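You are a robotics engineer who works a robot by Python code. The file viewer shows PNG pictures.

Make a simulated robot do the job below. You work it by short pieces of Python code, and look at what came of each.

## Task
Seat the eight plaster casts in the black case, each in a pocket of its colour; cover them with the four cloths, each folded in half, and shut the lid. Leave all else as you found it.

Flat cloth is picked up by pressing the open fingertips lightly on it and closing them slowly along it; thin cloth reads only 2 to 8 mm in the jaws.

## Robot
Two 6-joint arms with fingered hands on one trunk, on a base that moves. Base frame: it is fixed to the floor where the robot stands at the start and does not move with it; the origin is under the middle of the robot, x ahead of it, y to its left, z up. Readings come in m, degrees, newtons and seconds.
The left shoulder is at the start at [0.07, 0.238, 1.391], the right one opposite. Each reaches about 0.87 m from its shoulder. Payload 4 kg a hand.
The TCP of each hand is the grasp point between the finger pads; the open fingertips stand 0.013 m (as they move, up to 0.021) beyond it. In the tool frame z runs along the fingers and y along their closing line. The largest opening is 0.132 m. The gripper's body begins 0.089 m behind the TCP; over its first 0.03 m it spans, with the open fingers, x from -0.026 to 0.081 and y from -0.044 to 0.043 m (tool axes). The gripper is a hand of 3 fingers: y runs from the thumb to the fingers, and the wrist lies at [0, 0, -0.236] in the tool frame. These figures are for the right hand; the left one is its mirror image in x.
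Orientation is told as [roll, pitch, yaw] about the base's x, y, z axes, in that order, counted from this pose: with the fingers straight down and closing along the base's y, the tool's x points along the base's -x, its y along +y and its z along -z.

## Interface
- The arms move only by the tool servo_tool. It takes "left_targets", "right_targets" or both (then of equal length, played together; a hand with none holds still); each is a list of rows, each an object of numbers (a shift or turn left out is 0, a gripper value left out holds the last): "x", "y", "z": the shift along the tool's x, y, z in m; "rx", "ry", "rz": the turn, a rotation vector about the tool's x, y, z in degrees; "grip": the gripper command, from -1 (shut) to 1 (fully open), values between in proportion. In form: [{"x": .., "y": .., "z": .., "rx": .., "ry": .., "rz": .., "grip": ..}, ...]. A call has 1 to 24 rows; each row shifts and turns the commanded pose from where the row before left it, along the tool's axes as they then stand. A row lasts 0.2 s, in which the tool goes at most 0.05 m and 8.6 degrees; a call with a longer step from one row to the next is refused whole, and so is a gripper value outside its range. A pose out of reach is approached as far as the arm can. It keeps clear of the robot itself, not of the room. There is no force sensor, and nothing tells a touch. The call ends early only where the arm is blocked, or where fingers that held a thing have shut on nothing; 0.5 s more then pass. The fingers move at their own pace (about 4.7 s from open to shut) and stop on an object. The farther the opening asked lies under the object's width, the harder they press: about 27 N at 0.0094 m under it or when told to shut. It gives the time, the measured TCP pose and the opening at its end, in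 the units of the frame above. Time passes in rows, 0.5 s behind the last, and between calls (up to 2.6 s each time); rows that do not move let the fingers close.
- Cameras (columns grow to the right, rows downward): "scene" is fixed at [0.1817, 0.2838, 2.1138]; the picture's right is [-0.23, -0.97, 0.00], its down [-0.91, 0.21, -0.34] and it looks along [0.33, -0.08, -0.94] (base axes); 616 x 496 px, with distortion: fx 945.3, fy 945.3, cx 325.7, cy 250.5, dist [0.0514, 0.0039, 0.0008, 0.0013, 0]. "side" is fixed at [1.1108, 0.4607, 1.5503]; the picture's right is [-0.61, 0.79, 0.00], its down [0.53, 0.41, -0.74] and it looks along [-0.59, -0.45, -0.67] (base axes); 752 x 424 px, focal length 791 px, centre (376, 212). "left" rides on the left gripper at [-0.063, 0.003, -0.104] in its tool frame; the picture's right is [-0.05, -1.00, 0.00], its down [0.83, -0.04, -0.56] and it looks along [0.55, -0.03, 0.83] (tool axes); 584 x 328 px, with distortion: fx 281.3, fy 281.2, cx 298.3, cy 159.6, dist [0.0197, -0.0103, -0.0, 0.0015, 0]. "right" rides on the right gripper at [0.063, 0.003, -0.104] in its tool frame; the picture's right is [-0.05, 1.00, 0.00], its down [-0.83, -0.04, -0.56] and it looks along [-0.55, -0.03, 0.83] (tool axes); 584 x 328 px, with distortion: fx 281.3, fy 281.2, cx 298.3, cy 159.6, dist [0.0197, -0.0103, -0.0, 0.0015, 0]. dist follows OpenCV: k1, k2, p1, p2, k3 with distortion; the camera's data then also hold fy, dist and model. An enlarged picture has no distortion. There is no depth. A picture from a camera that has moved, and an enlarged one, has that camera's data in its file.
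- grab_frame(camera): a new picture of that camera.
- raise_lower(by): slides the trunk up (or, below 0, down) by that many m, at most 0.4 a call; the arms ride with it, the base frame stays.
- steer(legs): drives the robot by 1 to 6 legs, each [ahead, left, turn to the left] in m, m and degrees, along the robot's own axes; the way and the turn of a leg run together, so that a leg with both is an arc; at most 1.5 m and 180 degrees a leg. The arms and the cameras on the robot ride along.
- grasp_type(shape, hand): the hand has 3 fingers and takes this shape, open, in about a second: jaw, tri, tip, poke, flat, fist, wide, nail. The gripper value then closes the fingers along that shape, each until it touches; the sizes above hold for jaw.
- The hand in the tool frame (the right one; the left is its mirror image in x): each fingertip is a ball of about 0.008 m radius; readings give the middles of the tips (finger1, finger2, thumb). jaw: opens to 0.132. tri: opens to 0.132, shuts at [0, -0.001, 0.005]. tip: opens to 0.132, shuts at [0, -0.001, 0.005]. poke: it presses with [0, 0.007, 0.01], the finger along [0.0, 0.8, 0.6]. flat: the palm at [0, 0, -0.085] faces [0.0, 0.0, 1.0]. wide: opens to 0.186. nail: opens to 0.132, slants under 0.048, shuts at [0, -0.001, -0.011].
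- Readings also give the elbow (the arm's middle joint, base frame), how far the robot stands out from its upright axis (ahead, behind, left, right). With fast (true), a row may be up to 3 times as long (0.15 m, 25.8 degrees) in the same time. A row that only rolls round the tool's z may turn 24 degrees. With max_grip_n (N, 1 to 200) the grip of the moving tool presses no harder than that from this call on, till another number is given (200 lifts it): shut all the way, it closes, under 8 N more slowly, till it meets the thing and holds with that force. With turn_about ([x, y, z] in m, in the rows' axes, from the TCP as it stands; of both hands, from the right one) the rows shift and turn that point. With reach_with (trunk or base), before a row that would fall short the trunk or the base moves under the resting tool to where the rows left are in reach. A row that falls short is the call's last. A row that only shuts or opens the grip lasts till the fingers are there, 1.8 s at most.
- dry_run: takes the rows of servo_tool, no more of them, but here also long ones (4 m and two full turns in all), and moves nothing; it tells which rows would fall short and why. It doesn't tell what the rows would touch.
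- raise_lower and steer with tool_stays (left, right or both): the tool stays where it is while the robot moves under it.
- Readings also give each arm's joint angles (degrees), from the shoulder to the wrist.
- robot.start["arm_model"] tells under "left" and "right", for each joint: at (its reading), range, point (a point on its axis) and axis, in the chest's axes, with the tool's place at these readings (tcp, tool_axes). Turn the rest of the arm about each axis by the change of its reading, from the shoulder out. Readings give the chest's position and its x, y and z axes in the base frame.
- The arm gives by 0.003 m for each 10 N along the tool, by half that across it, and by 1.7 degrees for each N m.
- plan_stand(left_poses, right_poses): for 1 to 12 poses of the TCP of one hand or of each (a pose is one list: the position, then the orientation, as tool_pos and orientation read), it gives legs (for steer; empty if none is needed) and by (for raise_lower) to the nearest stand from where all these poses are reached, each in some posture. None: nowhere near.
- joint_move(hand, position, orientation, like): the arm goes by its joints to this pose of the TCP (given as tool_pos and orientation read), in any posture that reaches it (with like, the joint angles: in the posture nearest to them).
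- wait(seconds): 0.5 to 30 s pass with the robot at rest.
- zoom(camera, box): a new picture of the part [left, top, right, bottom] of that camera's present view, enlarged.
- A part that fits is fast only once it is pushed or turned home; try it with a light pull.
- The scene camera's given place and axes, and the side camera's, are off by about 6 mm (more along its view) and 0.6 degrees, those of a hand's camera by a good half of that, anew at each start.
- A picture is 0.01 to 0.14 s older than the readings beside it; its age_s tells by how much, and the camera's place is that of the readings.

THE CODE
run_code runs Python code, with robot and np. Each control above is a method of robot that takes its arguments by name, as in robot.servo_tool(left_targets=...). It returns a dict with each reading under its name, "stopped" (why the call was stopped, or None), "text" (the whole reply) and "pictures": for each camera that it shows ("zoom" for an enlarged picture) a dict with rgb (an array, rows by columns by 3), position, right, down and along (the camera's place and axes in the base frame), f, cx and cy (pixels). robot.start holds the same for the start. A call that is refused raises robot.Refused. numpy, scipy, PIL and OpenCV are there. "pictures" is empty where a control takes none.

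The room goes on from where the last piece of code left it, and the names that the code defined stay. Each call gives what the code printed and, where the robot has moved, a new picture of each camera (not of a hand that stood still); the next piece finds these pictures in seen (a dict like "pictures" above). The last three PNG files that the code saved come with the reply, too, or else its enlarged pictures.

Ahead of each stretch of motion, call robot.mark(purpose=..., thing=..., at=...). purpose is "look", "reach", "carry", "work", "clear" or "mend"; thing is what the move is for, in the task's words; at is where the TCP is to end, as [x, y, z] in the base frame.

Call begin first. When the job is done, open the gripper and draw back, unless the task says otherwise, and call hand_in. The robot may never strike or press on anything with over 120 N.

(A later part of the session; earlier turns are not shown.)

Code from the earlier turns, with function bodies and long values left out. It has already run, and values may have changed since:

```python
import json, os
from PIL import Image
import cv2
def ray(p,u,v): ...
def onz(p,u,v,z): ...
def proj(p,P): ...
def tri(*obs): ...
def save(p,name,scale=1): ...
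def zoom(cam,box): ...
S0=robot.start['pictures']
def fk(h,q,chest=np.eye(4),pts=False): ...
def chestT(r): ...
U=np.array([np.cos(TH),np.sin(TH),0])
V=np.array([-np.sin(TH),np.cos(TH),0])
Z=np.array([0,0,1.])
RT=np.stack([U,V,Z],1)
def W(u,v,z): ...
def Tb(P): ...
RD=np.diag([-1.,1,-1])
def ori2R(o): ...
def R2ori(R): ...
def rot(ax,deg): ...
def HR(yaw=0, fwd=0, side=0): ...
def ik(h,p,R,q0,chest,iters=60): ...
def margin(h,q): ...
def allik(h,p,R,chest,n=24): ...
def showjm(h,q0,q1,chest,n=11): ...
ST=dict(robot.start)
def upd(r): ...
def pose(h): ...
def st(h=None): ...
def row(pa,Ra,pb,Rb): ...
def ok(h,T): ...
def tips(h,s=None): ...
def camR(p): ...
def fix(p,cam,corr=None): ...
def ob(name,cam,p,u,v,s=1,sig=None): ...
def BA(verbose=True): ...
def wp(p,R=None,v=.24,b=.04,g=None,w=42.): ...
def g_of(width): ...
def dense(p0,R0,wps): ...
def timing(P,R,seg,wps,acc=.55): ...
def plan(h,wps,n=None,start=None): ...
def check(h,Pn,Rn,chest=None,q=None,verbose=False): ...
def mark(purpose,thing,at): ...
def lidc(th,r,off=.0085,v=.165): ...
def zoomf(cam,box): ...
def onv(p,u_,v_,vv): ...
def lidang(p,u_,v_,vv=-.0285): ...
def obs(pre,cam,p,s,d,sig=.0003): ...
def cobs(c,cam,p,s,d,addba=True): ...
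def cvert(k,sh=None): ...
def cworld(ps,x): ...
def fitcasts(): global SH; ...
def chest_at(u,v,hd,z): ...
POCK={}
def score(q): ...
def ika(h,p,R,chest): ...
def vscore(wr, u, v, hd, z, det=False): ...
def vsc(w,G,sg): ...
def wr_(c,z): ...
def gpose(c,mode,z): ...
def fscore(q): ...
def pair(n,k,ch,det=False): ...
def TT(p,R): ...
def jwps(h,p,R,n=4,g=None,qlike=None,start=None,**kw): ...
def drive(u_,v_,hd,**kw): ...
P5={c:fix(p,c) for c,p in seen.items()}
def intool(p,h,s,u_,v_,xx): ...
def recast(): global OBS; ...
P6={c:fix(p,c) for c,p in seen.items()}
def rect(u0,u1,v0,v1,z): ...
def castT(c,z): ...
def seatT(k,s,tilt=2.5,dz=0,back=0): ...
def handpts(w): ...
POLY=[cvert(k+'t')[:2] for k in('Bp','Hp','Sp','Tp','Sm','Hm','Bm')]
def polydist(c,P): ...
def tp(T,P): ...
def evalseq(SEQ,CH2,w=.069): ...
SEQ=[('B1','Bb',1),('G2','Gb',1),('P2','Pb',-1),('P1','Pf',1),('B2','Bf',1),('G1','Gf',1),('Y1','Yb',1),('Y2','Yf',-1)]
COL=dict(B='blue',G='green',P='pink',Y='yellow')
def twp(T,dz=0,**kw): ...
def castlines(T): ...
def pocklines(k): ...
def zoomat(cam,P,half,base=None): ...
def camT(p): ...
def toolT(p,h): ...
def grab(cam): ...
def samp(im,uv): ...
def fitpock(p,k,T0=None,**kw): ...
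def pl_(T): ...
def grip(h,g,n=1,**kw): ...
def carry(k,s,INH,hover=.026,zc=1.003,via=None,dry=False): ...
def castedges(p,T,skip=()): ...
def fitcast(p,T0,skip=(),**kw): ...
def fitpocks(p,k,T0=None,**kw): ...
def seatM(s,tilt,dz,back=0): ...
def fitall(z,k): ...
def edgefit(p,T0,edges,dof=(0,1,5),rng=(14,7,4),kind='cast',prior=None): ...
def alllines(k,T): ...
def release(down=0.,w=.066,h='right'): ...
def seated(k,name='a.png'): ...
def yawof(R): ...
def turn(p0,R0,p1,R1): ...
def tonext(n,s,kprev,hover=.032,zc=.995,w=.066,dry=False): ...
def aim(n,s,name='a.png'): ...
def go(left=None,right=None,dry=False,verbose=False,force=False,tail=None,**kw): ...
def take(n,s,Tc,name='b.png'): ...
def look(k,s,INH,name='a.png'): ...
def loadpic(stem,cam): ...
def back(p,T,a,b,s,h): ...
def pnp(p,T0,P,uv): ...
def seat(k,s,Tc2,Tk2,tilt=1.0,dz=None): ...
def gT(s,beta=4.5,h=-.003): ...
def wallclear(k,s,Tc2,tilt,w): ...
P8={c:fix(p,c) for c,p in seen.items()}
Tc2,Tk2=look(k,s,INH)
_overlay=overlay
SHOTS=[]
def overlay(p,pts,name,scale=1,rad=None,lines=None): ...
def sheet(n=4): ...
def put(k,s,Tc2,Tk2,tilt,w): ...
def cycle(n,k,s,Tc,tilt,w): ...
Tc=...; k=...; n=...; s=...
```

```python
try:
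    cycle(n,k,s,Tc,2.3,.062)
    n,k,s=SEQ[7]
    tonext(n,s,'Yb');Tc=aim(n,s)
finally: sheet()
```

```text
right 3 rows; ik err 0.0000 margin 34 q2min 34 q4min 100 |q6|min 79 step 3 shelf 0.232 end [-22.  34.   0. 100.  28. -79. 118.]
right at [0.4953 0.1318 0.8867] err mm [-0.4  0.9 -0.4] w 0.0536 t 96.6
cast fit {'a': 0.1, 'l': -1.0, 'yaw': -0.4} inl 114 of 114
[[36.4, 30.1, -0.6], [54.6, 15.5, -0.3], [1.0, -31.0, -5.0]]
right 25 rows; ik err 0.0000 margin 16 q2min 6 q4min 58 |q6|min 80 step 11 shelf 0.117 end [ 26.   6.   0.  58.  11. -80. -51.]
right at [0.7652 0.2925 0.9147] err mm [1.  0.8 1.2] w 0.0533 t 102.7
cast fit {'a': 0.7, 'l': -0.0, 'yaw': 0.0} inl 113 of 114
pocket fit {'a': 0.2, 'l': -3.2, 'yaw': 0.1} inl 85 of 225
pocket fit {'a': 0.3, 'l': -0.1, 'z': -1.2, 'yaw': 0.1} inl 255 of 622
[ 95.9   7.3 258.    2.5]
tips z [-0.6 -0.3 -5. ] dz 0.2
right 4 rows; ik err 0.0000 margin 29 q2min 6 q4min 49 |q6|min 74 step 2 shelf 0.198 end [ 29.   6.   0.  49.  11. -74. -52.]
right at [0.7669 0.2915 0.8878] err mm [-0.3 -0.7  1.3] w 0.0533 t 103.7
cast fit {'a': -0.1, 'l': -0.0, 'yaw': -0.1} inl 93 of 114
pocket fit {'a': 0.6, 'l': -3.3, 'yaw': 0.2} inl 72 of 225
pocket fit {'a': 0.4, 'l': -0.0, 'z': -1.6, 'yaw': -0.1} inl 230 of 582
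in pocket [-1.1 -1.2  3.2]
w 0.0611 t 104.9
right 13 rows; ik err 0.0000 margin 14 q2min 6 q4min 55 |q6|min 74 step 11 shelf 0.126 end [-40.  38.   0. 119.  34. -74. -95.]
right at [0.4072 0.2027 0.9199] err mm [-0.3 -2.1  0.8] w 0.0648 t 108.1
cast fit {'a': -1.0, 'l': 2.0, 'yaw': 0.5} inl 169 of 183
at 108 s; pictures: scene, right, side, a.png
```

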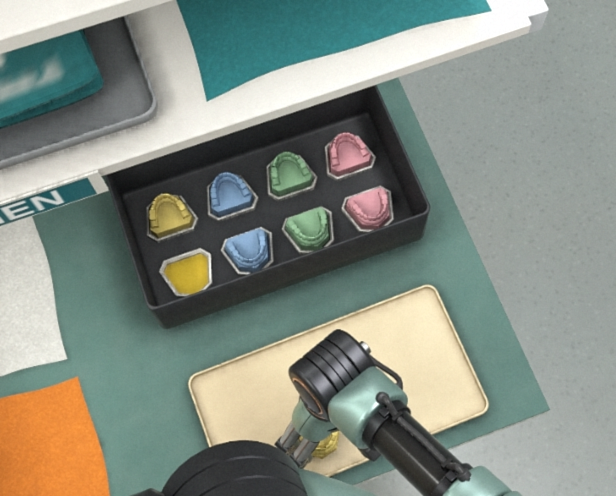

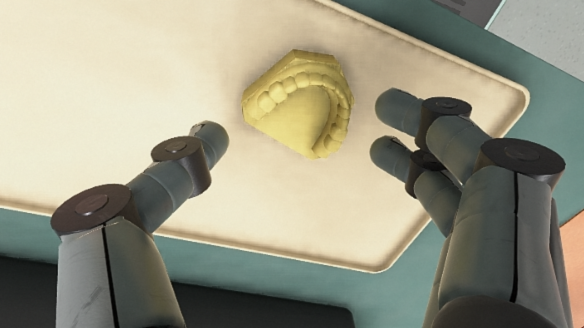

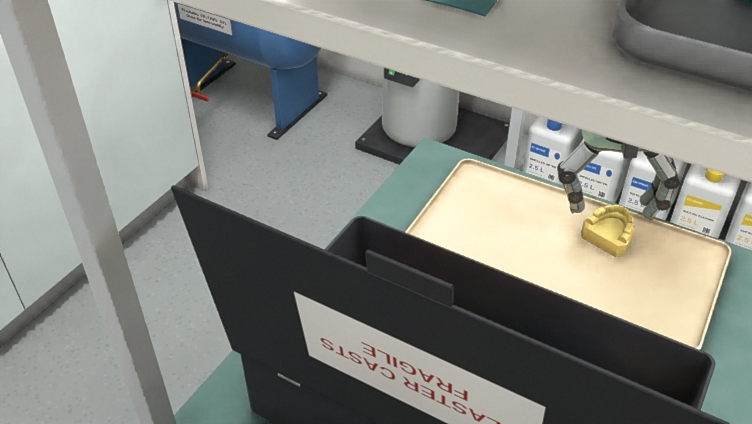

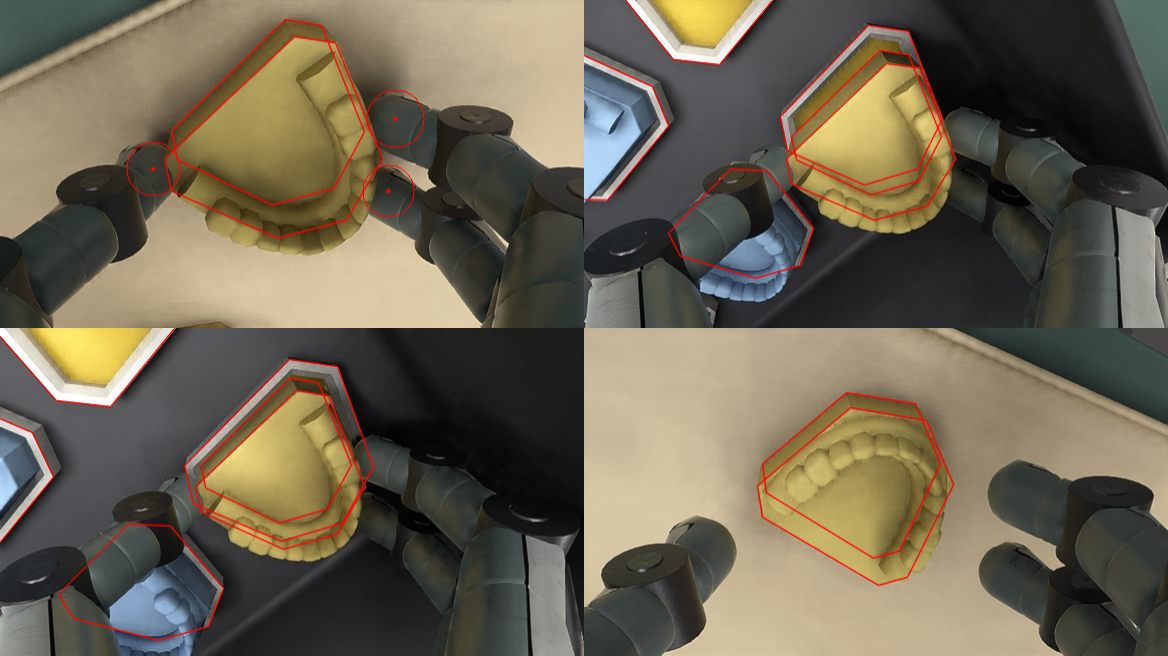

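```python
try:
    cycle(n,k,s,Tc,2.3,.062)
    overlay(zoomf('scene',[120,160,280,250]),None,'')
finally: sheet()
```

```text
right 3 rows; ik err 0.0000 margin 27 q2min 32 q4min 112 |q6|min 73 step 3 shelf 0.280 end [ -37.   32.    0.  112.   31.  -73. -102.]
right at [0.4075 0.2027 0.8863] err mm [-0.5  0.1 -0.8] w 0.0529 t 110.2
cast fit {'a': 0.4, 'l': 0.0, 'yaw': 0.2} inl 154 of 173
[[55.1, -14.2, -1.7], [36.1, -29.2, -1.1], [1.5, 31.4, -6.6]]
right 13 rows; ik err 0.0000 margin 5 q2min 7 q4min 71 |q6|min 74 step 10 shelf 0.117 end [  17.    7.    0.   71.   12.  -93. -128.]
right at [0.6827 0.292  0.9131] err mm [1.3 0.2 0. ] w 0.0525 t 113.3
cast fit {'a': -0.1, 'l': 0.6, 'yaw': 0.3} inl 168 of 173
pocket fit {'a': -2.7, 'l': 2.5, 'yaw': 0.1} inl 110 of 225
pocket fit {'a': -0.0, 'l': -0.0, 'z': -0.1, 'yaw': -0.0} inl 291 of 680
[  9.   95.5 258.1   1.6]
tips z [-1.7 -2.3 -6.6] dz 0.2
right 4 rows; ik err 0.0000 margin 24 q2min 6 q4min 66 |q6|min 88 step 1 shelf 0.212 end [  17.    6.    0.   66.   12.  -88. -129.]
right at [0.6811 0.294  0.8885] err mm [0.3 0.2 1.2] w 0.0525 t 114.5
cast fit {'a': 0.0, 'l': -0.1, 'yaw': 0.1} inl 146 of 173
pocket fit {'a': -2.5, 'l': 2.6, 'yaw': 0.1} inl 76 of 225
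pocket fit {'a': -0.0, 'l': -0.0, 'z': -0.3, 'yaw': -0.0} inl 220 of 599
in pocket [-0.8 -0.   2.9]
w 0.0625 t 115.6
at 116 s; pictures: scene, right, side, a.png
```

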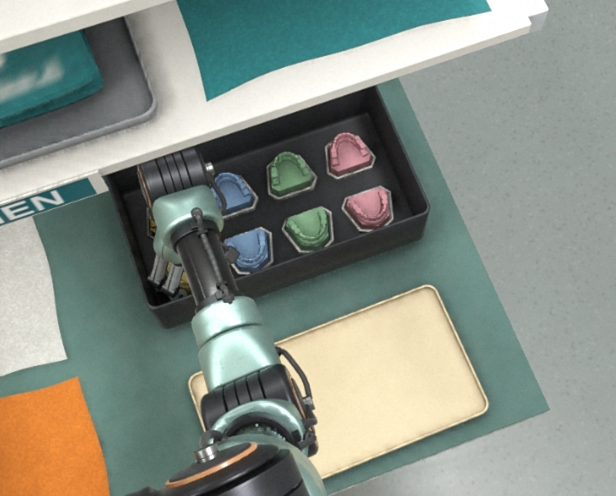

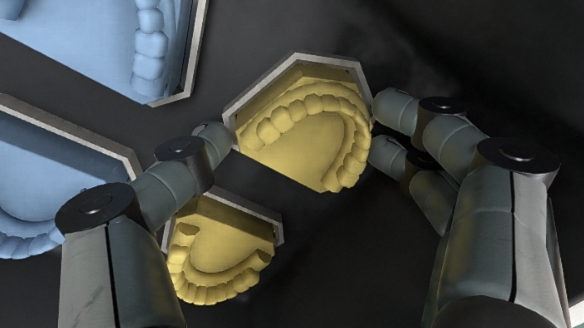

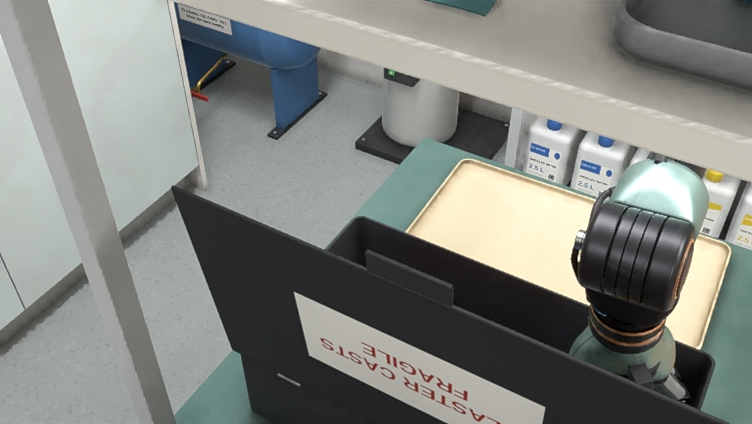

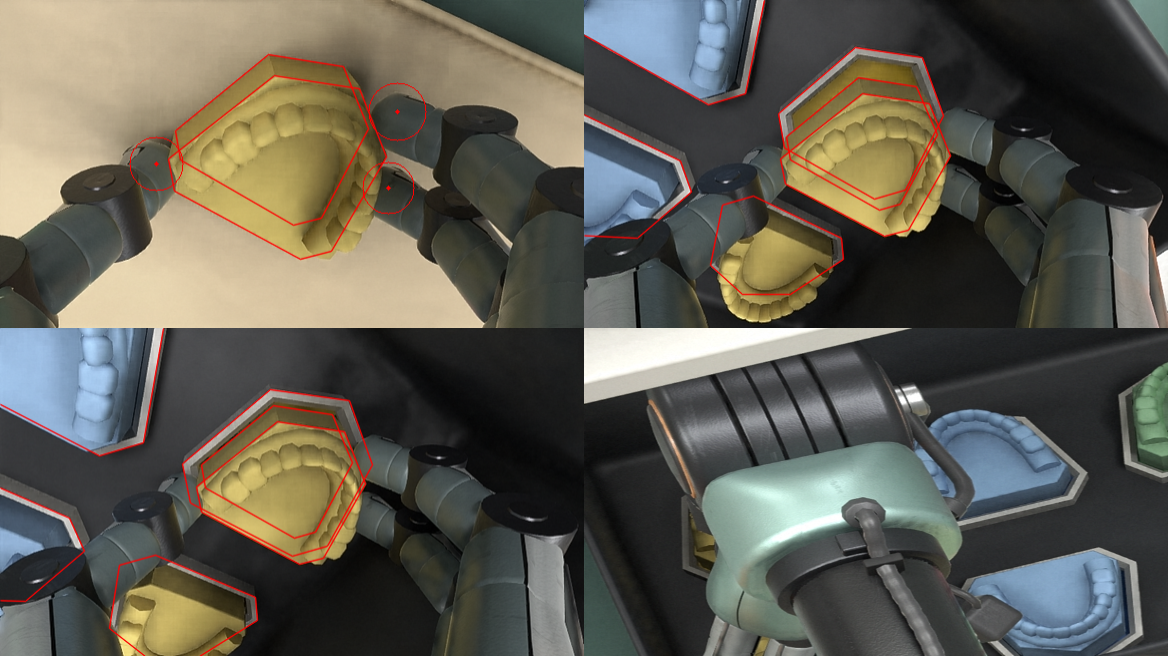

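```python
def ortho(p,z=.864,ur=(.30,.95),vr=(.40,1.10),res=.001):
    uu=np.arange(ur[1],ur[0],-res);vv=np.arange(vr[1],vr[0],-res);Vg,Ug=np.meshgrid(vv,uu)
    P=Ug.reshape(-1,1)*U+Vg.reshape(-1,1)*V+z*Z;d=P-p['position'];dep=d@p['along']
    x=d@p['right']/dep;y=d@p['down']/dep;r2=x*x+y*y;k=p.get('dist',np.zeros(5));f=1+k[0]*r2+k[1]*r2*r2
    mx=p['f']*(x*f+2*k[2]*x*y+k[3]*(r2+2*x*x))+p['cx'];my=p.get('fy',p['f'])*(y*f+k[2]*(r2+2*y*y)+2*k[3]*x*y)+p['cy'];bad=(dep<.01)|(r2>2.2);mx[bad]=-9
    return cv2.remap(np.asarray(p['rgb']).astype(np.uint8),mx.reshape(Ug.shape).astype(np.float32),my.reshape(Ug.shape).astype(np.float32),cv2.INTER_LINEAR)
def grid(im,ur,vr,res=.001,step=.05):
    im=np.ascontiguousarray(im)
    for u_ in np.arange(np.ceil(ur[0]/step-1e-6)*step,ur[1],step):
        y=int(round((ur[1]-u_)/res));cv2.putText(im,'%.2f'%u_,(2,y-2),0,.35,(255,255,0),1)
        for v_ in np.arange(np.ceil(vr[0]/step-1e-6)*step,vr[1],step): cv2.drawMarker(im,(int(round((vr[1]-v_)/res)),y),(0,0,255),cv2.MARKER_CROSS,5)
    for v_ in np.arange(np.ceil(vr[0]/step-1e-6)*step,vr[1],step): cv2.putText(im,'%.2f'%v_,(int((vr[1]-v_)/res)-12,10),0,.35,(255,255,0),1)
    return im
ur,vr=(.30,.95),(.40,1.10)
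ims=[]
for p,h in((fix(S0['left'],'left'),1),(P6['left'],1),(grab('left'),1),(P5['scene'],0)):
    q=dict(p)
    if h:
        a=np.array(p['rgb']).copy();cv2.fillPoly(a,[np.array([[15,150],[100,75],[145,80],[160,140],[150,260],[195,328],[15,328]]),np.array([[435,120],[480,115],[545,190],[545,328],[400,328],[435,230]])],(0,0,0));q['rgb']=a
    ims.append(ortho(q))
A=np.zeros_like(ims[0])
for im in ims:
    m=cv2.erode((im.min(-1)>0).astype(np.uint8),np.ones((5,5),np.uint8))>0
    if im is ims[3]: m[:,:540]=False;m[:60]=False
    A[m]=im[m]
save(grid(A,ur,vr),'a.png',1.4)
```

```text
at 116 s; pictures: a.png
```

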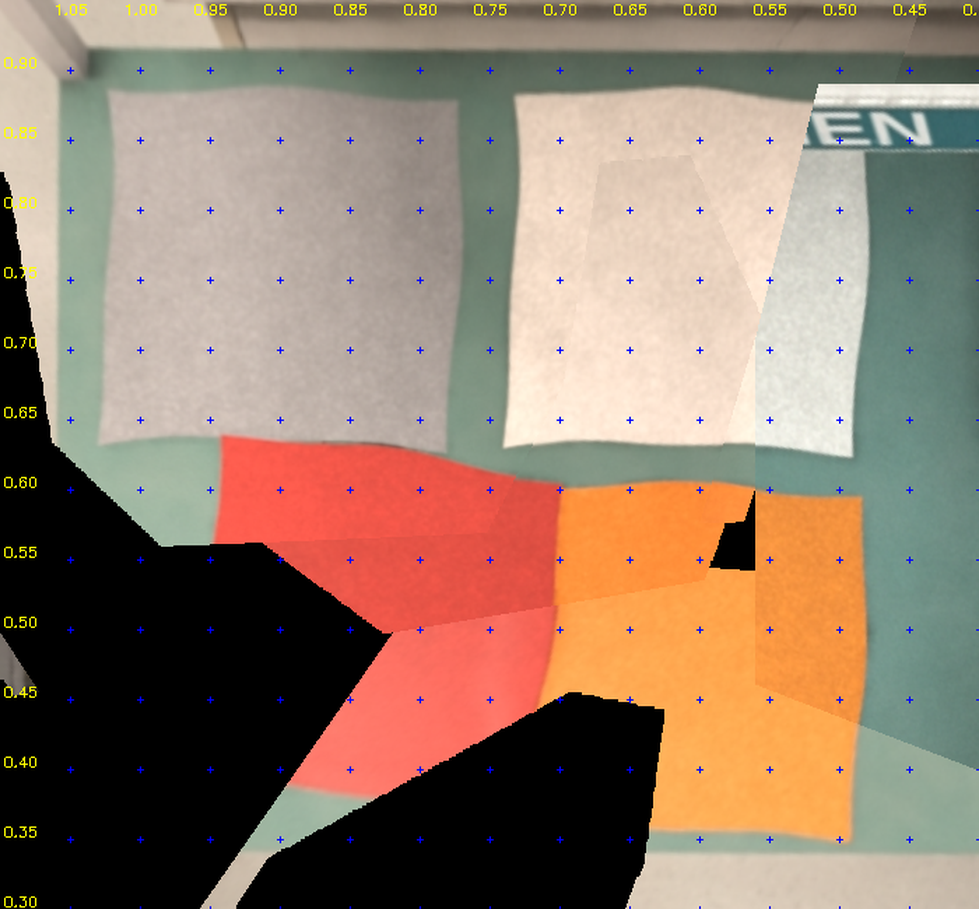

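```python
def onu(p,a,b,uu):
    o_,d=ray(p,a,b);return Tb(o_+d*(uu-o_@U)/(d@U))
scf=P5['scene']
print('label',[onu(scf,a,b,uu).round(3) for a,b in((100,175),(108,193),(0,222)) for uu in(.595,)],'shelf edge',onu(scf,300,113,.604).round(3),onu(scf,300,104,.604).round(3))
Lf=fix(S0['left'],'left');print('rack foot',[Tb(onz(Lf,a,b,0))[:2].round(2) for a,b in((165,193),(288,186),(370,188))])
def two(ur_,z,phi,sig,hs=.10,hd=0,ub=0,vb=0,yaw=0):
    out={}
    for h,sg in(('left',1),('right',-1)):
        R=rot(Z,hd)@rot(V,-phi)@rot(U,-sg*sig)@rot(Z,-90+sg*yaw)@RT@RD
        out[h]=(W(ub,vb,z)+rot(Z,hd)@(ur_*U+sg*hs*V),R)
    return out
def minsig(ur_,z,phi,zc,hs=.10):
    for sig in range(0,40,1):
        q=ika('right',*two(ur_,z,phi,sig,hs)['right'],chest_at(0,0,0,zc))
        if q is None: continue
        lo=-6 if q[0]<15 else max(-20,-6-(q[0]-15)*.35)
        if q[1]>lo+1 and q[5]>-113 and q[3]>28: return sig
    return -1
urs=np.arange(.50,.78,.03)
print('          ',urs.round(2))
for zc in(1.20,1.26,1.32,1.38):
    for z_,phi in((.875,0),(1.0,0),(1.0,10),(1.02,25),(.93,0),(.93,25)): print(zc,z_,phi,[minsig(u_,z_,phi,zc) for u_ in urs])
```

```text
label [array([0.595, 0.326, 1.389]), array([0.595, 0.328, 1.353]), array([0.595, 0.42 , 1.366])] shelf edge [0.604 0.145 1.362] [0.604 0.145 1.379]
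rack foot [array([-0.48,  1.27]), array([-0.49,  0.52]), array([-0.54,  0.04])]
           [0.5  0.53 0.56 0.59 0.62 0.65 0.68 0.71 0.74 0.77]
1.2 0.875 0 [-1, 38, 34, 26, 0, 0, 7, -1, -1, -1]
1.2 1.0 0 [-1, -1, -1, -1, -1, 35, 0, -1, -1, -1]
1.2 1.0 10 [-1, -1, -1, -1, 37, 28, 0, 0, -1, -1]
1.2 1.02 25 [-1, 39, 37, 33, 26, 9, 2, 0, 0, 0]
1.2 0.93 0 [-1, -1, -1, 39, 31, 0, 0, -1, -1, -1]
1.2 0.93 25 [32, 29, 26, 23, 19, 14, 8, 0, 0, 0]
1.26 0.875 0 [29, 22, 16, 9, 0, 0, -1, -1, -1, -1]
1.26 1.0 0 [-1, -1, -1, -1, 34, 0, 0, -1, -1, -1]
1.26 1.0 10 [-1, -1, 38, 33, 24, 0, 0, 0, -1, -1]
1.26 1.02 25 [34, 31, 26, 22, 18, 13, 7, 0, 0, 0]
1.26 0.93 0 [-1, 37, 33, 24, 0, 0, 8, -1, -1, -1]
1.26 0.93 25 [31, 30, 28, 25, 21, 16, 10, 2, 0, 0]
1.32 0.875 0 [26, 21, 16, 8, 0, 7, -1, -1, -1, -1]
1.32 1.0 0 [-1, 39, 35, 27, 0, 0, 6, -1, -1, -1]
1.32 1.0 10 [34, 30, 23, 16, 10, 2, 0, 0, -1, -1]
1.32 1.02 25 [31, 30, 27, 24, 20, 15, 9, 1, 0, 0]
1.32 0.93 0 [27, 21, 16, 9, 0, 0, -1, -1, -1, -1]
1.32 0.93 25 [30, 30, 29, 26, 22, 17, 11, 2, 0, -1]
1.38 0.875 0 [26, 20, 14, 4, 1, -1, -1, -1, -1, -1]
1.38 1.0 0 [30, 24, 16, 9, 0, 0, -1, -1, -1, -1]
1.38 1.0 10 [29, 26, 22, 17, 11, 3, 0, 8, -1, -1]
1.38 1.02 25 [31, 30, 29, 26, 22, 17, 11, 2, 0, -1]
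1.38 0.93 0 [26, 21, 16, 8, 0, 10, -1, -1, -1, -1]
1.38 0.93 25 [29, 29, 28, 26, 22, 16, 10, 0, -1, -1]
at 116 s; pictures: none, as the robot has not moved
```

```python
p0,R0=pose('right');y0=R0[:,1]*[1,1,0];top=p0-.014*y0;top[2]=1.015
go(right=[wp(p0+[0,0,.035]-.003*y0,R0,v=.12,b=.012),wp(top,R0,g=g_of(.055))][:1]+[wp(top,R0)])
print('left things',[Tb(onz(P6['left'],a,b,0))[:2].round(2) for a,b in((38,112),(20,165),(28,212))],[Tb(onz(P8['left'],a,b,0))[:2].round(2) for a,b in((18,145),(0,255),(20,255))],[Tb(onz(Lf,a,b,0))[:2].round(2) for a,b in((20,222),(0,245))])
SHOTS.clear();overlay(zoomat('right',cworld(POCK['Yf'],[0,0,.88]),70),None,'');overlay(zoomf('scene',[250,125,410,265]),None,'');sheet()
```

```text
right 5 rows; ik err 0.0000 margin 5 q2min 7 q4min 70 |q6|min 91 step 7 shelf 0.105 end [  19.   10.    0.   87.   16. -110. -125.]
right at [0.6893 0.2823 1.0148] err mm [-0.2 -1.  -0.2] w 0.0622 t 117.0
left things [array([1.26, 2.53]), array([0.92, 2.45]), array([0.68, 2.24])] [array([1.31, 2.62]), array([0.71, 2.42]), array([0.71, 2.31])] [array([-0.65,  2.28]), array([-0.86,  2.56])]
at 117 s; pictures: scene, right, side, a.png
```

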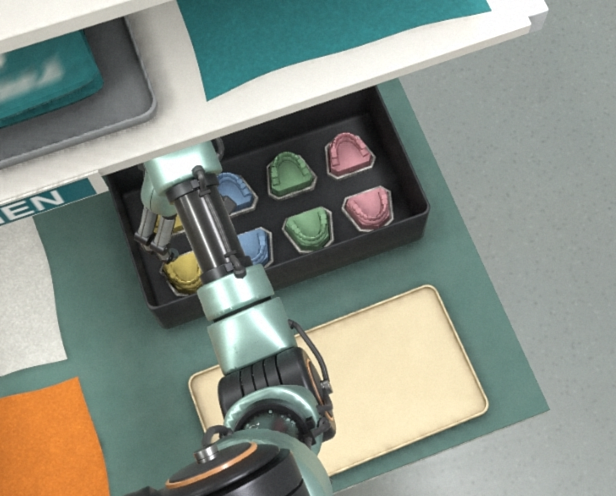

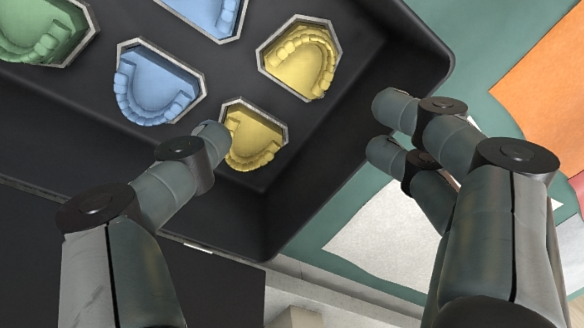

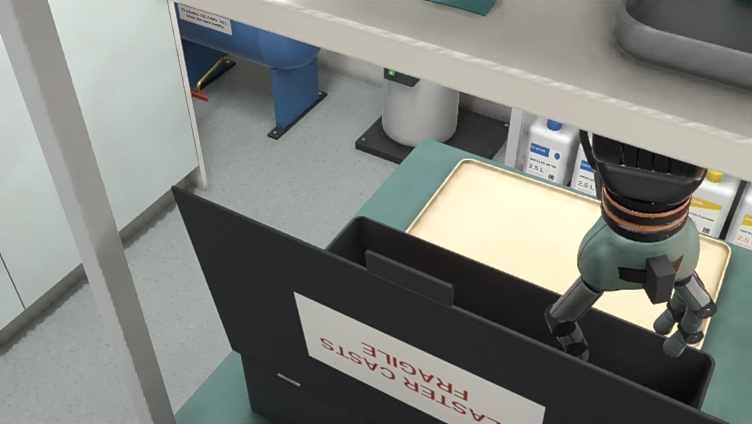

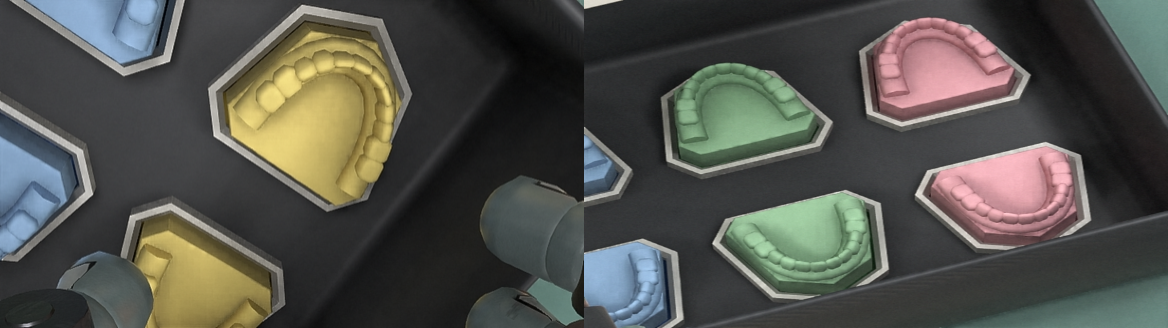

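```python
RC=np.array([.497,.84]);RH=-8.4
mark('reach','the red cloth',W(*RC,.875))
t=np.radians(RH);drive(RC[0]-.62*np.cos(t),RC[1]-.62*np.sin(t),RH);st()
zs=zoomf('scene',[135,115,410,310])
zs1=zoomf('scene',[140,165,285,305]);zs2=zoomf('scene',[260,125,405,262])
for k_ in POCK:
    zz=zs1 if k_[0] in'YB' else zs2
    Tk=castT(POCK[k_],.8745);Tc=edgefit(zz,castT(POCK[k_],.885),[(np.r_[POLY[i],0],np.r_[POLY[(i+1)%7],0]) for i in((0,5,6) if k_[1]=='b' else (0,2,3,5,6))],rng=(6,4,3))
save(zs,'a.png',1.6)
```

```text
leg [-0.3137, 0.3833, -11.9] now [-0.1036  0.9401] -9.4 t 120.4
left T [0.4323 1.126  1.1276] ori [17.5, -57.0, -19.9] w 0.1317 q [-20.2, 9.2, 0.0, 130.3, -0.8, -51.5, 89.9]
right T [0.3379 0.5837 1.0153] ori [7.0, 0.0, 33.9] w 0.0622 q [18.2, 10.6, 0.0, 88.1, 16.5, -110.3, -124.4]
t 120.4 base [-0.2206, 0.9197, -2.2] chest [-0.2177, 0.9196, 1.4802]
cast fit {'a': -1.6, 'l': 0.7, 'yaw': -0.0} inl 111 of 111
cast fit {'a': 1.4, 'l': -1.1, 'yaw': 0.1} inl 67 of 67
cast fit {'a': -4.0, 'l': 0.2, 'yaw': -0.2} inl 67 of 111
cast fit {'a': 2.7, 'l': -1.5, 'yaw': 0.1} inl 67 of 67
cast fit {'a': -4.0, 'l': 0.5, 'yaw': -0.1} inl 67 of 111
cast fit {'a': 2.7, 'l': -1.4, 'yaw': -0.1} inl 67 of 67
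cast fit {'a': -2.4, 'l': 0.9, 'yaw': -0.6} inl 99 of 111
cast fit {'a': 1.7, 'l': -1.6, 'yaw': -0.5} inl 67 of 67
at 120 s; pictures: scene, right, left, side, a.png
```

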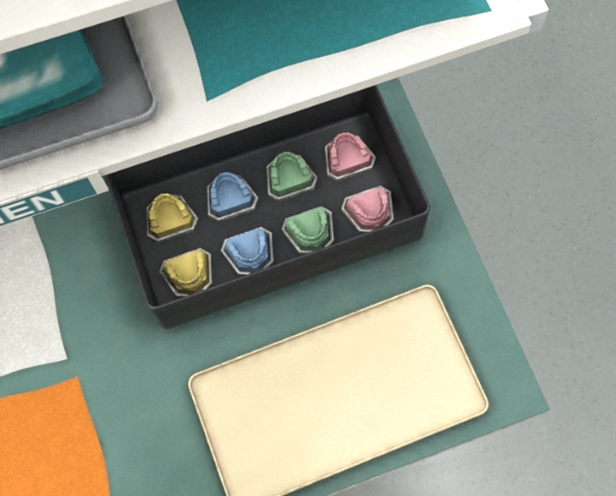

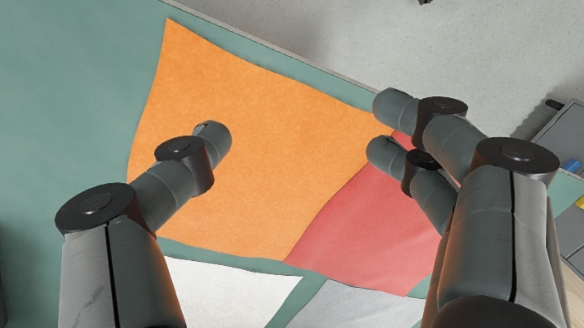

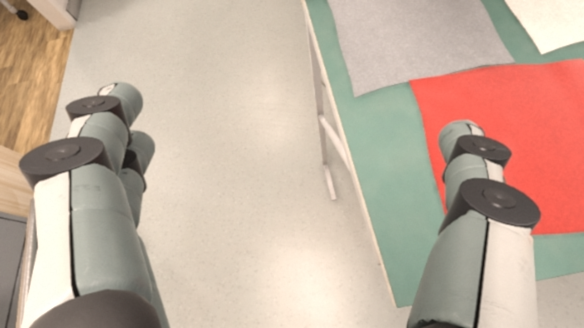

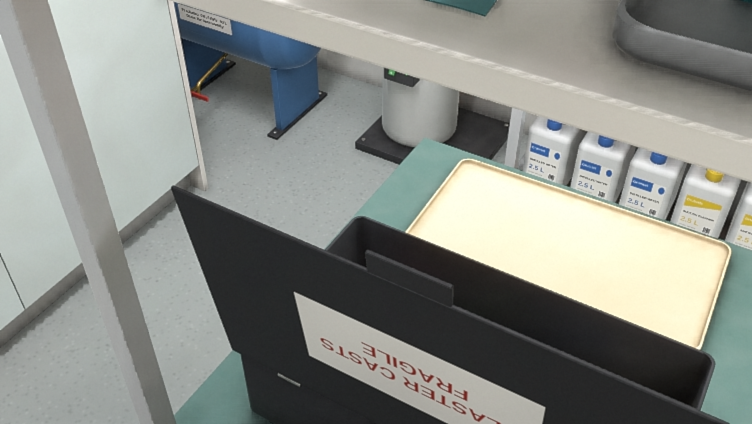

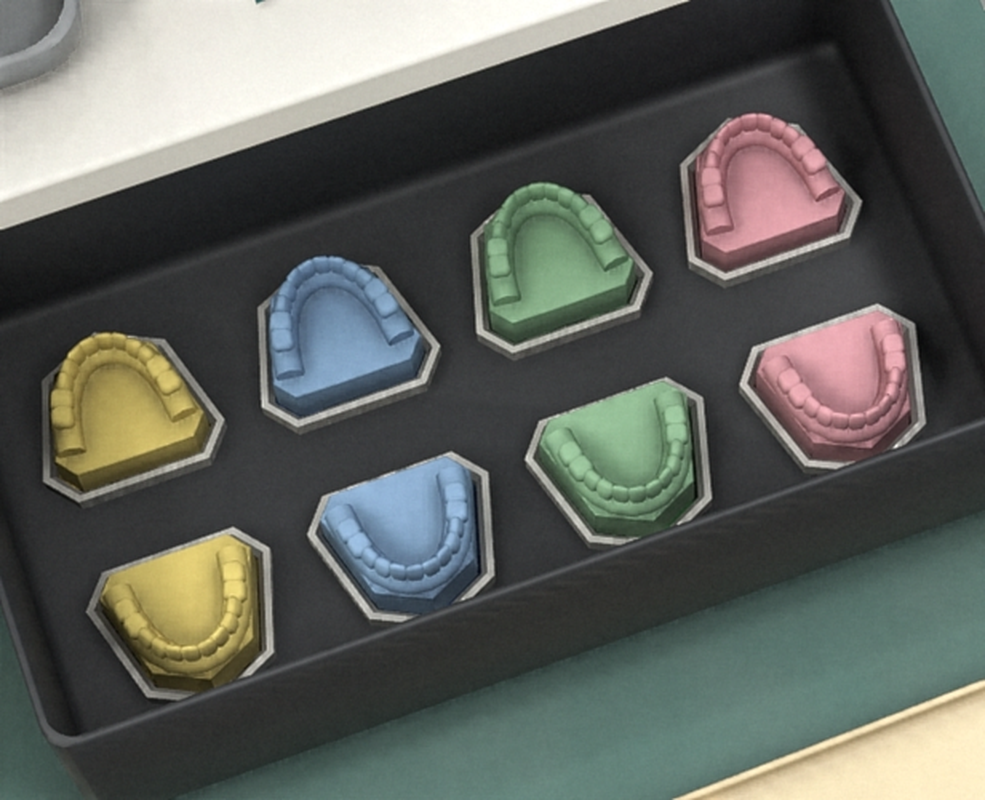

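```python
P9={c:fix(p,c) for c,p in seen.items()}
out=[]
for k_ in('Yf','Bf','Gf','Pf'):
    u_,v_=proj(P9['scene'],cworld(POCK[k_],[.027,0,.88]))[0];zz=zoomf('scene',[int(u_-40),int(v_-32),int(u_+40),int(v_+32)])
    Tk=fitpock(zz,k_,rng=(10,6,4));_overlay(zz,None,'a.png',1,lines=castlines(Tk@TT([0,0,.0105],np.eye(3)))[:1]);out.append(np.array(Image.open('a.png')))
save(np.vstack([np.hstack(out[:2]),np.hstack(out[2:])]),'a.png')
```

```text
pocket fit {'a': -1.8, 'l': 0.9, 'yaw': -0.1} inl 182 of 225
pocket fit {'a': -1.7, 'l': 0.9, 'yaw': -0.1} inl 188 of 225
pocket fit {'a': -1.6, 'l': 0.9, 'yaw': -0.1} inl 193 of 225
pocket fit {'a': -1.4, 'l': 0.9, 'yaw': -0.1} inl 192 of 225
at 120 s; pictures: a.png
```

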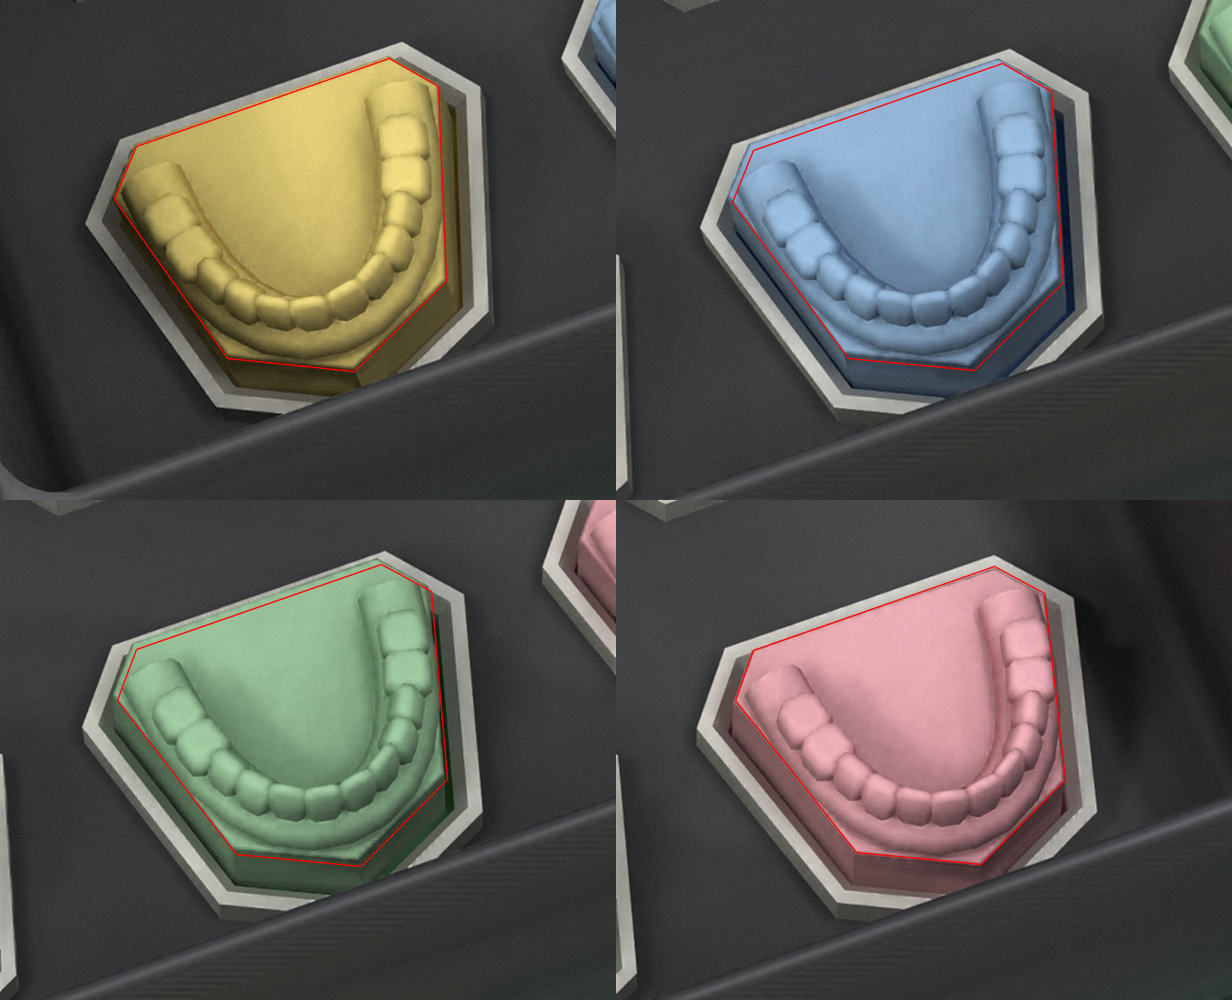

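```python
def masked(p,h):
    a=np.array(p['rgb']).copy();a[a==0]=1
    if h=='left': pol=[[[15,150],[100,75],[145,80],[160,140],[150,260],[195,328],[15,328]],[[435,120],[480,115],[545,190],[545,328],[400,328],[435,230]]]
    else: pol=[[[50,215],[160,135],[210,115],[237,130],[215,190],[160,235],[190,328],[50,328]],[[368,95],[395,83],[470,95],[565,150],[565,328],[420,328],[438,235],[362,160]]]
    cv2.fillPoly(a,[np.array(x) for x in pol],(0,0,0));q=dict(p);q['rgb']=a;return q
ur,vr=(.32,.68),(.45,1.02)
A=np.zeros_like(ortho(P9['left'],ur=ur,vr=vr))
for p,h in((S0['left'],'left'),(P6['left'],'left'),(P9['right'],'right'),(P9['left'],'left')):
    im=ortho(masked(fix(p,h),h),ur=ur,vr=vr);m=cv2.erode((im.min(-1)>0).astype(np.uint8),np.ones((3,3),np.uint8))>0;A[m]=im[m]
save(grid(A,ur,vr),'a.png',1.8)
```

```text
at 120 s; pictures: a.png
```

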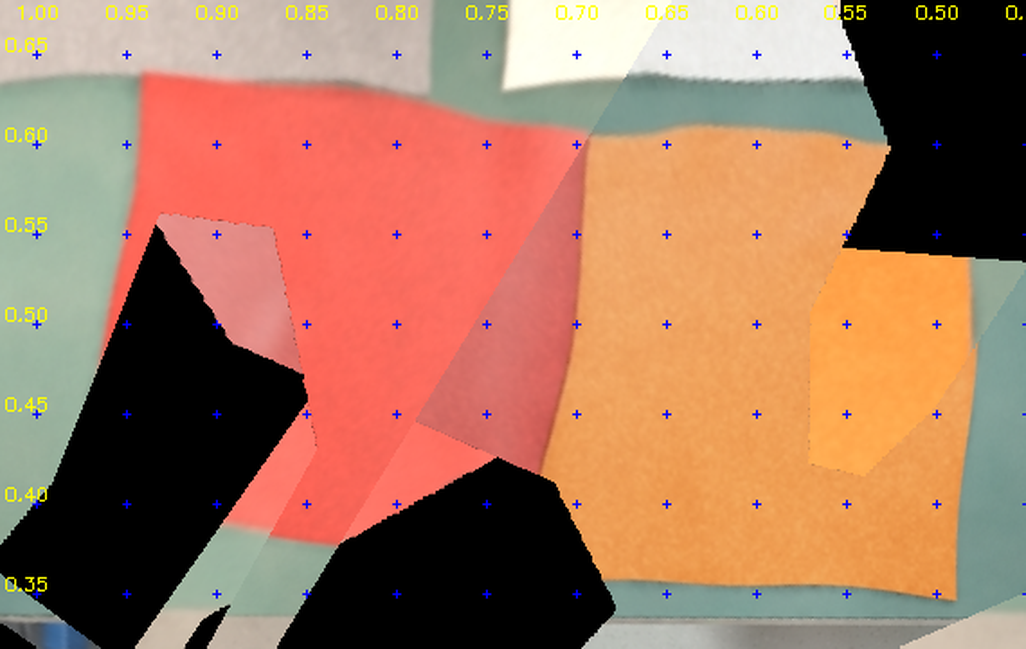

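```python
def pairpose(c,hd,z,phi=0,sig=0,hs=.10,yaw=0):
    o=two(0,z,phi,sig,hs,hd,c[0],c[1],yaw);return o
def go2(steps,**kw):
    # steps: list of (pairpose dict, waypoint options)
    return go(left=[wp(*o['left'],**k) for o,k in steps],right=[wp(*o['right'],**k) for o,k in steps],**kw)
RC=np.array([.5015,.8395]);RH=-7.7;HS=.0935
o=pairpose(RC,RH,.955+.15,0,5,HS)
wl=jwps('left',*o['left'],g=g_of(.055));wr_=jwps('right',*o['right'],g=g_of(.055))
print([Tb(w['p']).round(3) for w in wl],[Tb(w['p']).round(3) for w in wr_])
go(left=wl,right=wr_,dry=True)
```

```text
[array([0.481, 1.115, 1.065]), array([0.514, 1.068, 1.038]), array([0.526, 1.   , 1.052]), array([0.514, 0.932, 1.105])] [array([0.382, 0.617, 1.027]), array([0.423, 0.656, 1.046]), array([0.459, 0.7  , 1.072]), array([0.489, 0.747, 1.105])]
left 17 rows; ik err 0.0000 margin 8 q2min -15 q4min 63 |q6|min 53 step 6 shelf 0.084 end [  43.  -15.    0.   63.   -6. -106.   10.]
right 17 rows; ik err 0.0000 margin 5 q2min -14 q4min 61 |q6|min 106 step 9 shelf 0.115 end [  45.  -14.    0.   61.   -5. -106.    7.]
every row is in reach
left fingertips at the last pose, as now bent (base frame): [[0.467, 0.975, 1.101], [0.468, 0.999, 1.099], [0.319, 0.988, 1.101]]
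right fingertips at the last pose, as now bent (base frame): [[0.432, 0.814, 1.101], [0.431, 0.79, 1.098], [0.352, 0.802, 1.101]]
at 120 s; pictures: scene, side
```

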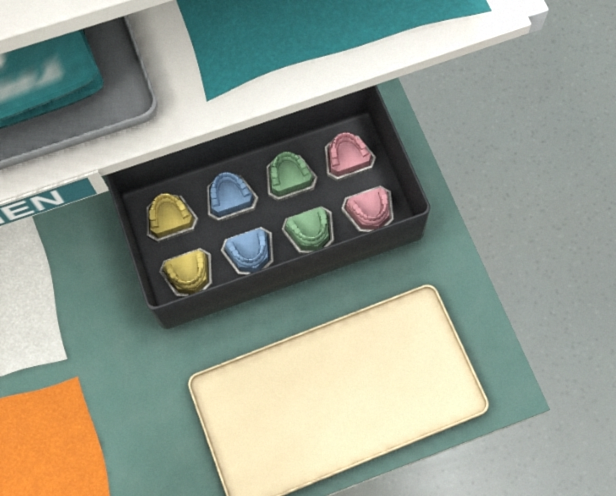

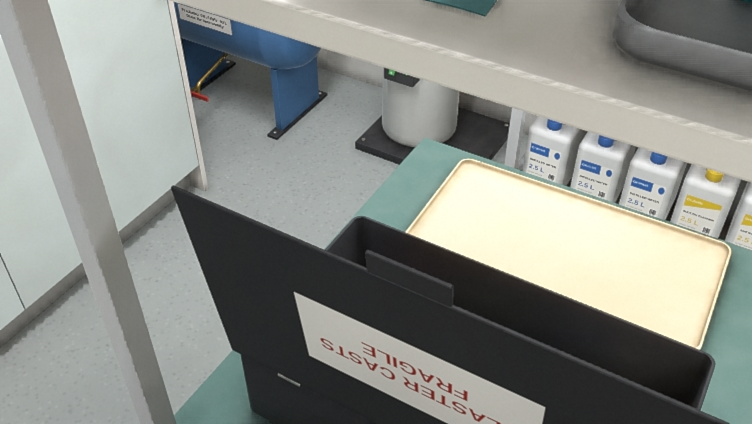

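```python
go(left=wl,right=wr_)
upd(robot.raise_lower(by=-.15));st()
o=pairpose(RC,RH,.876,0,2,HS)
go2([(o,dict(v=.1))],dry=True)
```

```text
left 17 rows; ik err 0.0000 margin 8 q2min -15 q4min 63 |q6|min 53 step 6 shelf 0.084 end [  43.  -15.    0.   63.   -6. -106.   10.]
right 17 rows; ik err 0.0000 margin 5 q2min -14 q4min 61 |q6|min 106 step 9 shelf 0.115 end [  45.  -14.    0.   61.   -5. -106.    7.]
left at [0.5145 0.9309 1.1047] err mm [ 0.5 -1.3 -0.3] w 0.0559 t 124.9
right at [0.4895 0.746  1.1049] err mm [ 0.5 -0.8 -0.1] w 0.0551 t 124.9
left T [0.514  0.9314 0.9559] ori [0.2, -4.9, -90.5] w 0.0559 q [42.0, -15.4, 0.0, 66.1, -7.0, -107.5, 9.6]
right T [0.4898 0.7465 0.9552] ori [0.0, 5.0, -90.5] w 0.0551 q [43.6, -14.4, 0.0, 63.3, -5.7, -106.9, 6.7]
t 127.3 base [-0.2207, 0.9197, -2.2] chest [-0.2152, 0.9191, 1.3299]
left 5 rows; ik err 0.0000 margin 8 q2min -15 q4min 52 |q6|min 94 step 3 shelf 0.196 end [ 41. -15.   0.  52.  -9. -94.  11.]
right 5 rows; ik err 0.0000 margin 8 q2min -15 q4min 50 |q6|min 93 step 3 shelf 0.210 end [ 43. -14.   0.  50.  -9. -93.   8.]
every row is in reach
left fingertips at the last pose, as now bent (base frame): [[0.428, 0.976, 0.871], [0.428, 1.0, 0.87], [0.356, 0.989, 0.871]]
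right fingertips at the last pose, as now bent (base frame): [[0.426, 0.814, 0.871], [0.426, 0.79, 0.87], [0.355, 0.802, 0.872]]
at 127 s; pictures: scene, right, left, side
```

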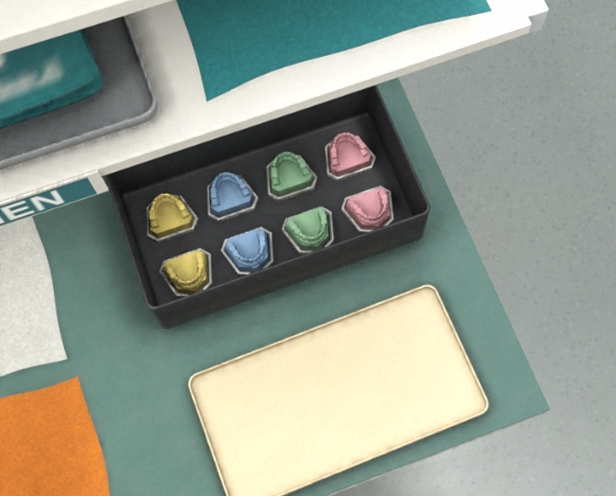

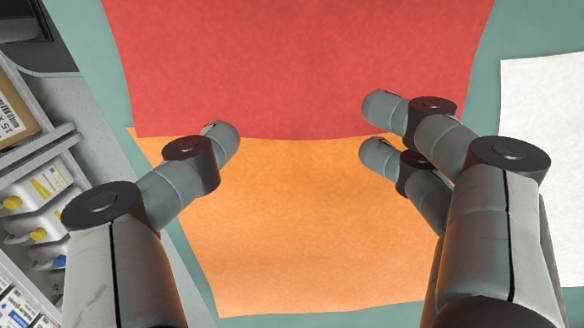

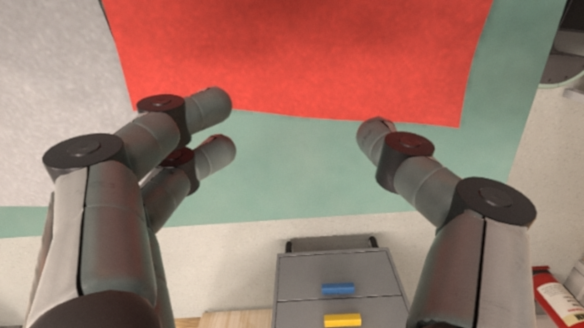

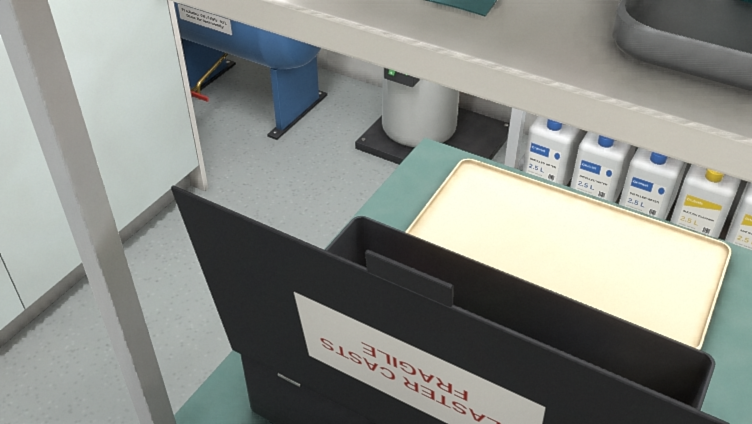

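```python
PA={c:fix(p,c) for c,p in seen.items()}
print('red NR',Tb(onz(PA['right'],136,137,.866)),'NL',Tb(onz(PA['left'],461,127,.864)),'orange NL',Tb(onz(PA['right'],125,127,.864)))
print('red edges',Tb(onz(PA['right'],297,139,.866)),Tb(onz(PA['left'],298,115,.864)))
a,e=tri((PA['right'],501,60),(P8['left'],404,267),(P6['left'],284,224),(P9['left'],541,54),(P9['right'],303,277));print('white NL',Tb(a),e)
a,e=tri((PA['right'],220,318),(P9['right'],168,17),(fix(S0['left'],'left'),243,127));print('orange NR',Tb(a),e)
a,e=tri((P8['left'],241,257),(P6['left'],149,203),(P9['left'],410,81));print('red FL',Tb(a),e)
```

```text
red NR [0.3529 0.7303 0.866 ] NL [0.39   0.9735 0.864 ] orange NL [0.3469 0.7392 0.864 ]
red edges [0.4786 0.7059 0.866 ] [0.5153 0.9524 0.864 ]
white NL [0.63   0.7394 0.864 ] [0.0028, 0.0006, 0.0026, 0.0014, 0.0029]
orange NR [0.3465 0.4916 0.8653] [0.0025, 0.0013, 0.0034]
red FL [0.6357 0.9412 0.8677] [0.0028, 0.0024, 0.0005]
at 127 s; pictures: none, as the robot has not moved
```

```python
RC=np.array([.4985,.8372]);HS=.092
go2([(pairpose(RC,RH,.888,0,2,HS),dict(v=.14,b=.005)),(pairpose(RC,RH,.876,0,2,HS),dict(v=.03))])
st();print(Tb(tips('left')),Tb(tips('right')),ST['left_fingertips'],ST['right_fingertips'])
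```

```text
left 6 rows; ik err 0.0000 margin 8 q2min -15 q4min 53 |q6|min 94 step 4 shelf 0.197 end [ 41. -15.   0.  53.  -9. -94.  11.]
right 6 rows; ik err 0.0000 margin 8 q2min -15 q4min 51 |q6|min 94 step 4 shelf 0.211 end [ 42. -14.   0.  51.  -9. -94.   8.]
left at [0.5109 0.9279 0.8758] err mm [ 0.1 -0.5 -0.2] w 0.0555 t 128.9
right at [0.4861 0.7461 0.8764] err mm [-0.   0.   0.4] w 0.0551 t 128.9
left T [0.5109 0.9279 0.8758] ori [-0.2, -2.2, -90.6] w 0.0555 q [40.3, -15.5, 0.0, 54.1, -9.6, -94.9, 10.7]
right T [0.4861 0.7461 0.8764] ori [0.0, 1.8, -90.5] w 0.0551 q [41.2, -14.5, 0.0, 53.0, -9.2, -94.6, 7.3]
t 128.9 base [-0.2207, 0.9197, -2.2] chest [-0.2155, 0.9191, 1.3301]
[[0.5438 0.9115 0.8717]
 [0.5468 0.9353 0.8697]
 [0.4744 0.9323 0.8716]] [[0.5233 0.7533 0.872 ]
 [0.5192 0.7285 0.8712]
 [0.4495 0.7517 0.8728]] [[-0.0116, 0.0348, 0.0044], [0.0124, 0.0346, 0.0055], [-0.0004, -0.0368, 0.0043]] [[0.012, 0.0359, 0.0048], [-0.0131, 0.0351, 0.0048], [0.0006, -0.0371, 0.0036]]
at 129 s; pictures: scene, right, left, side
```

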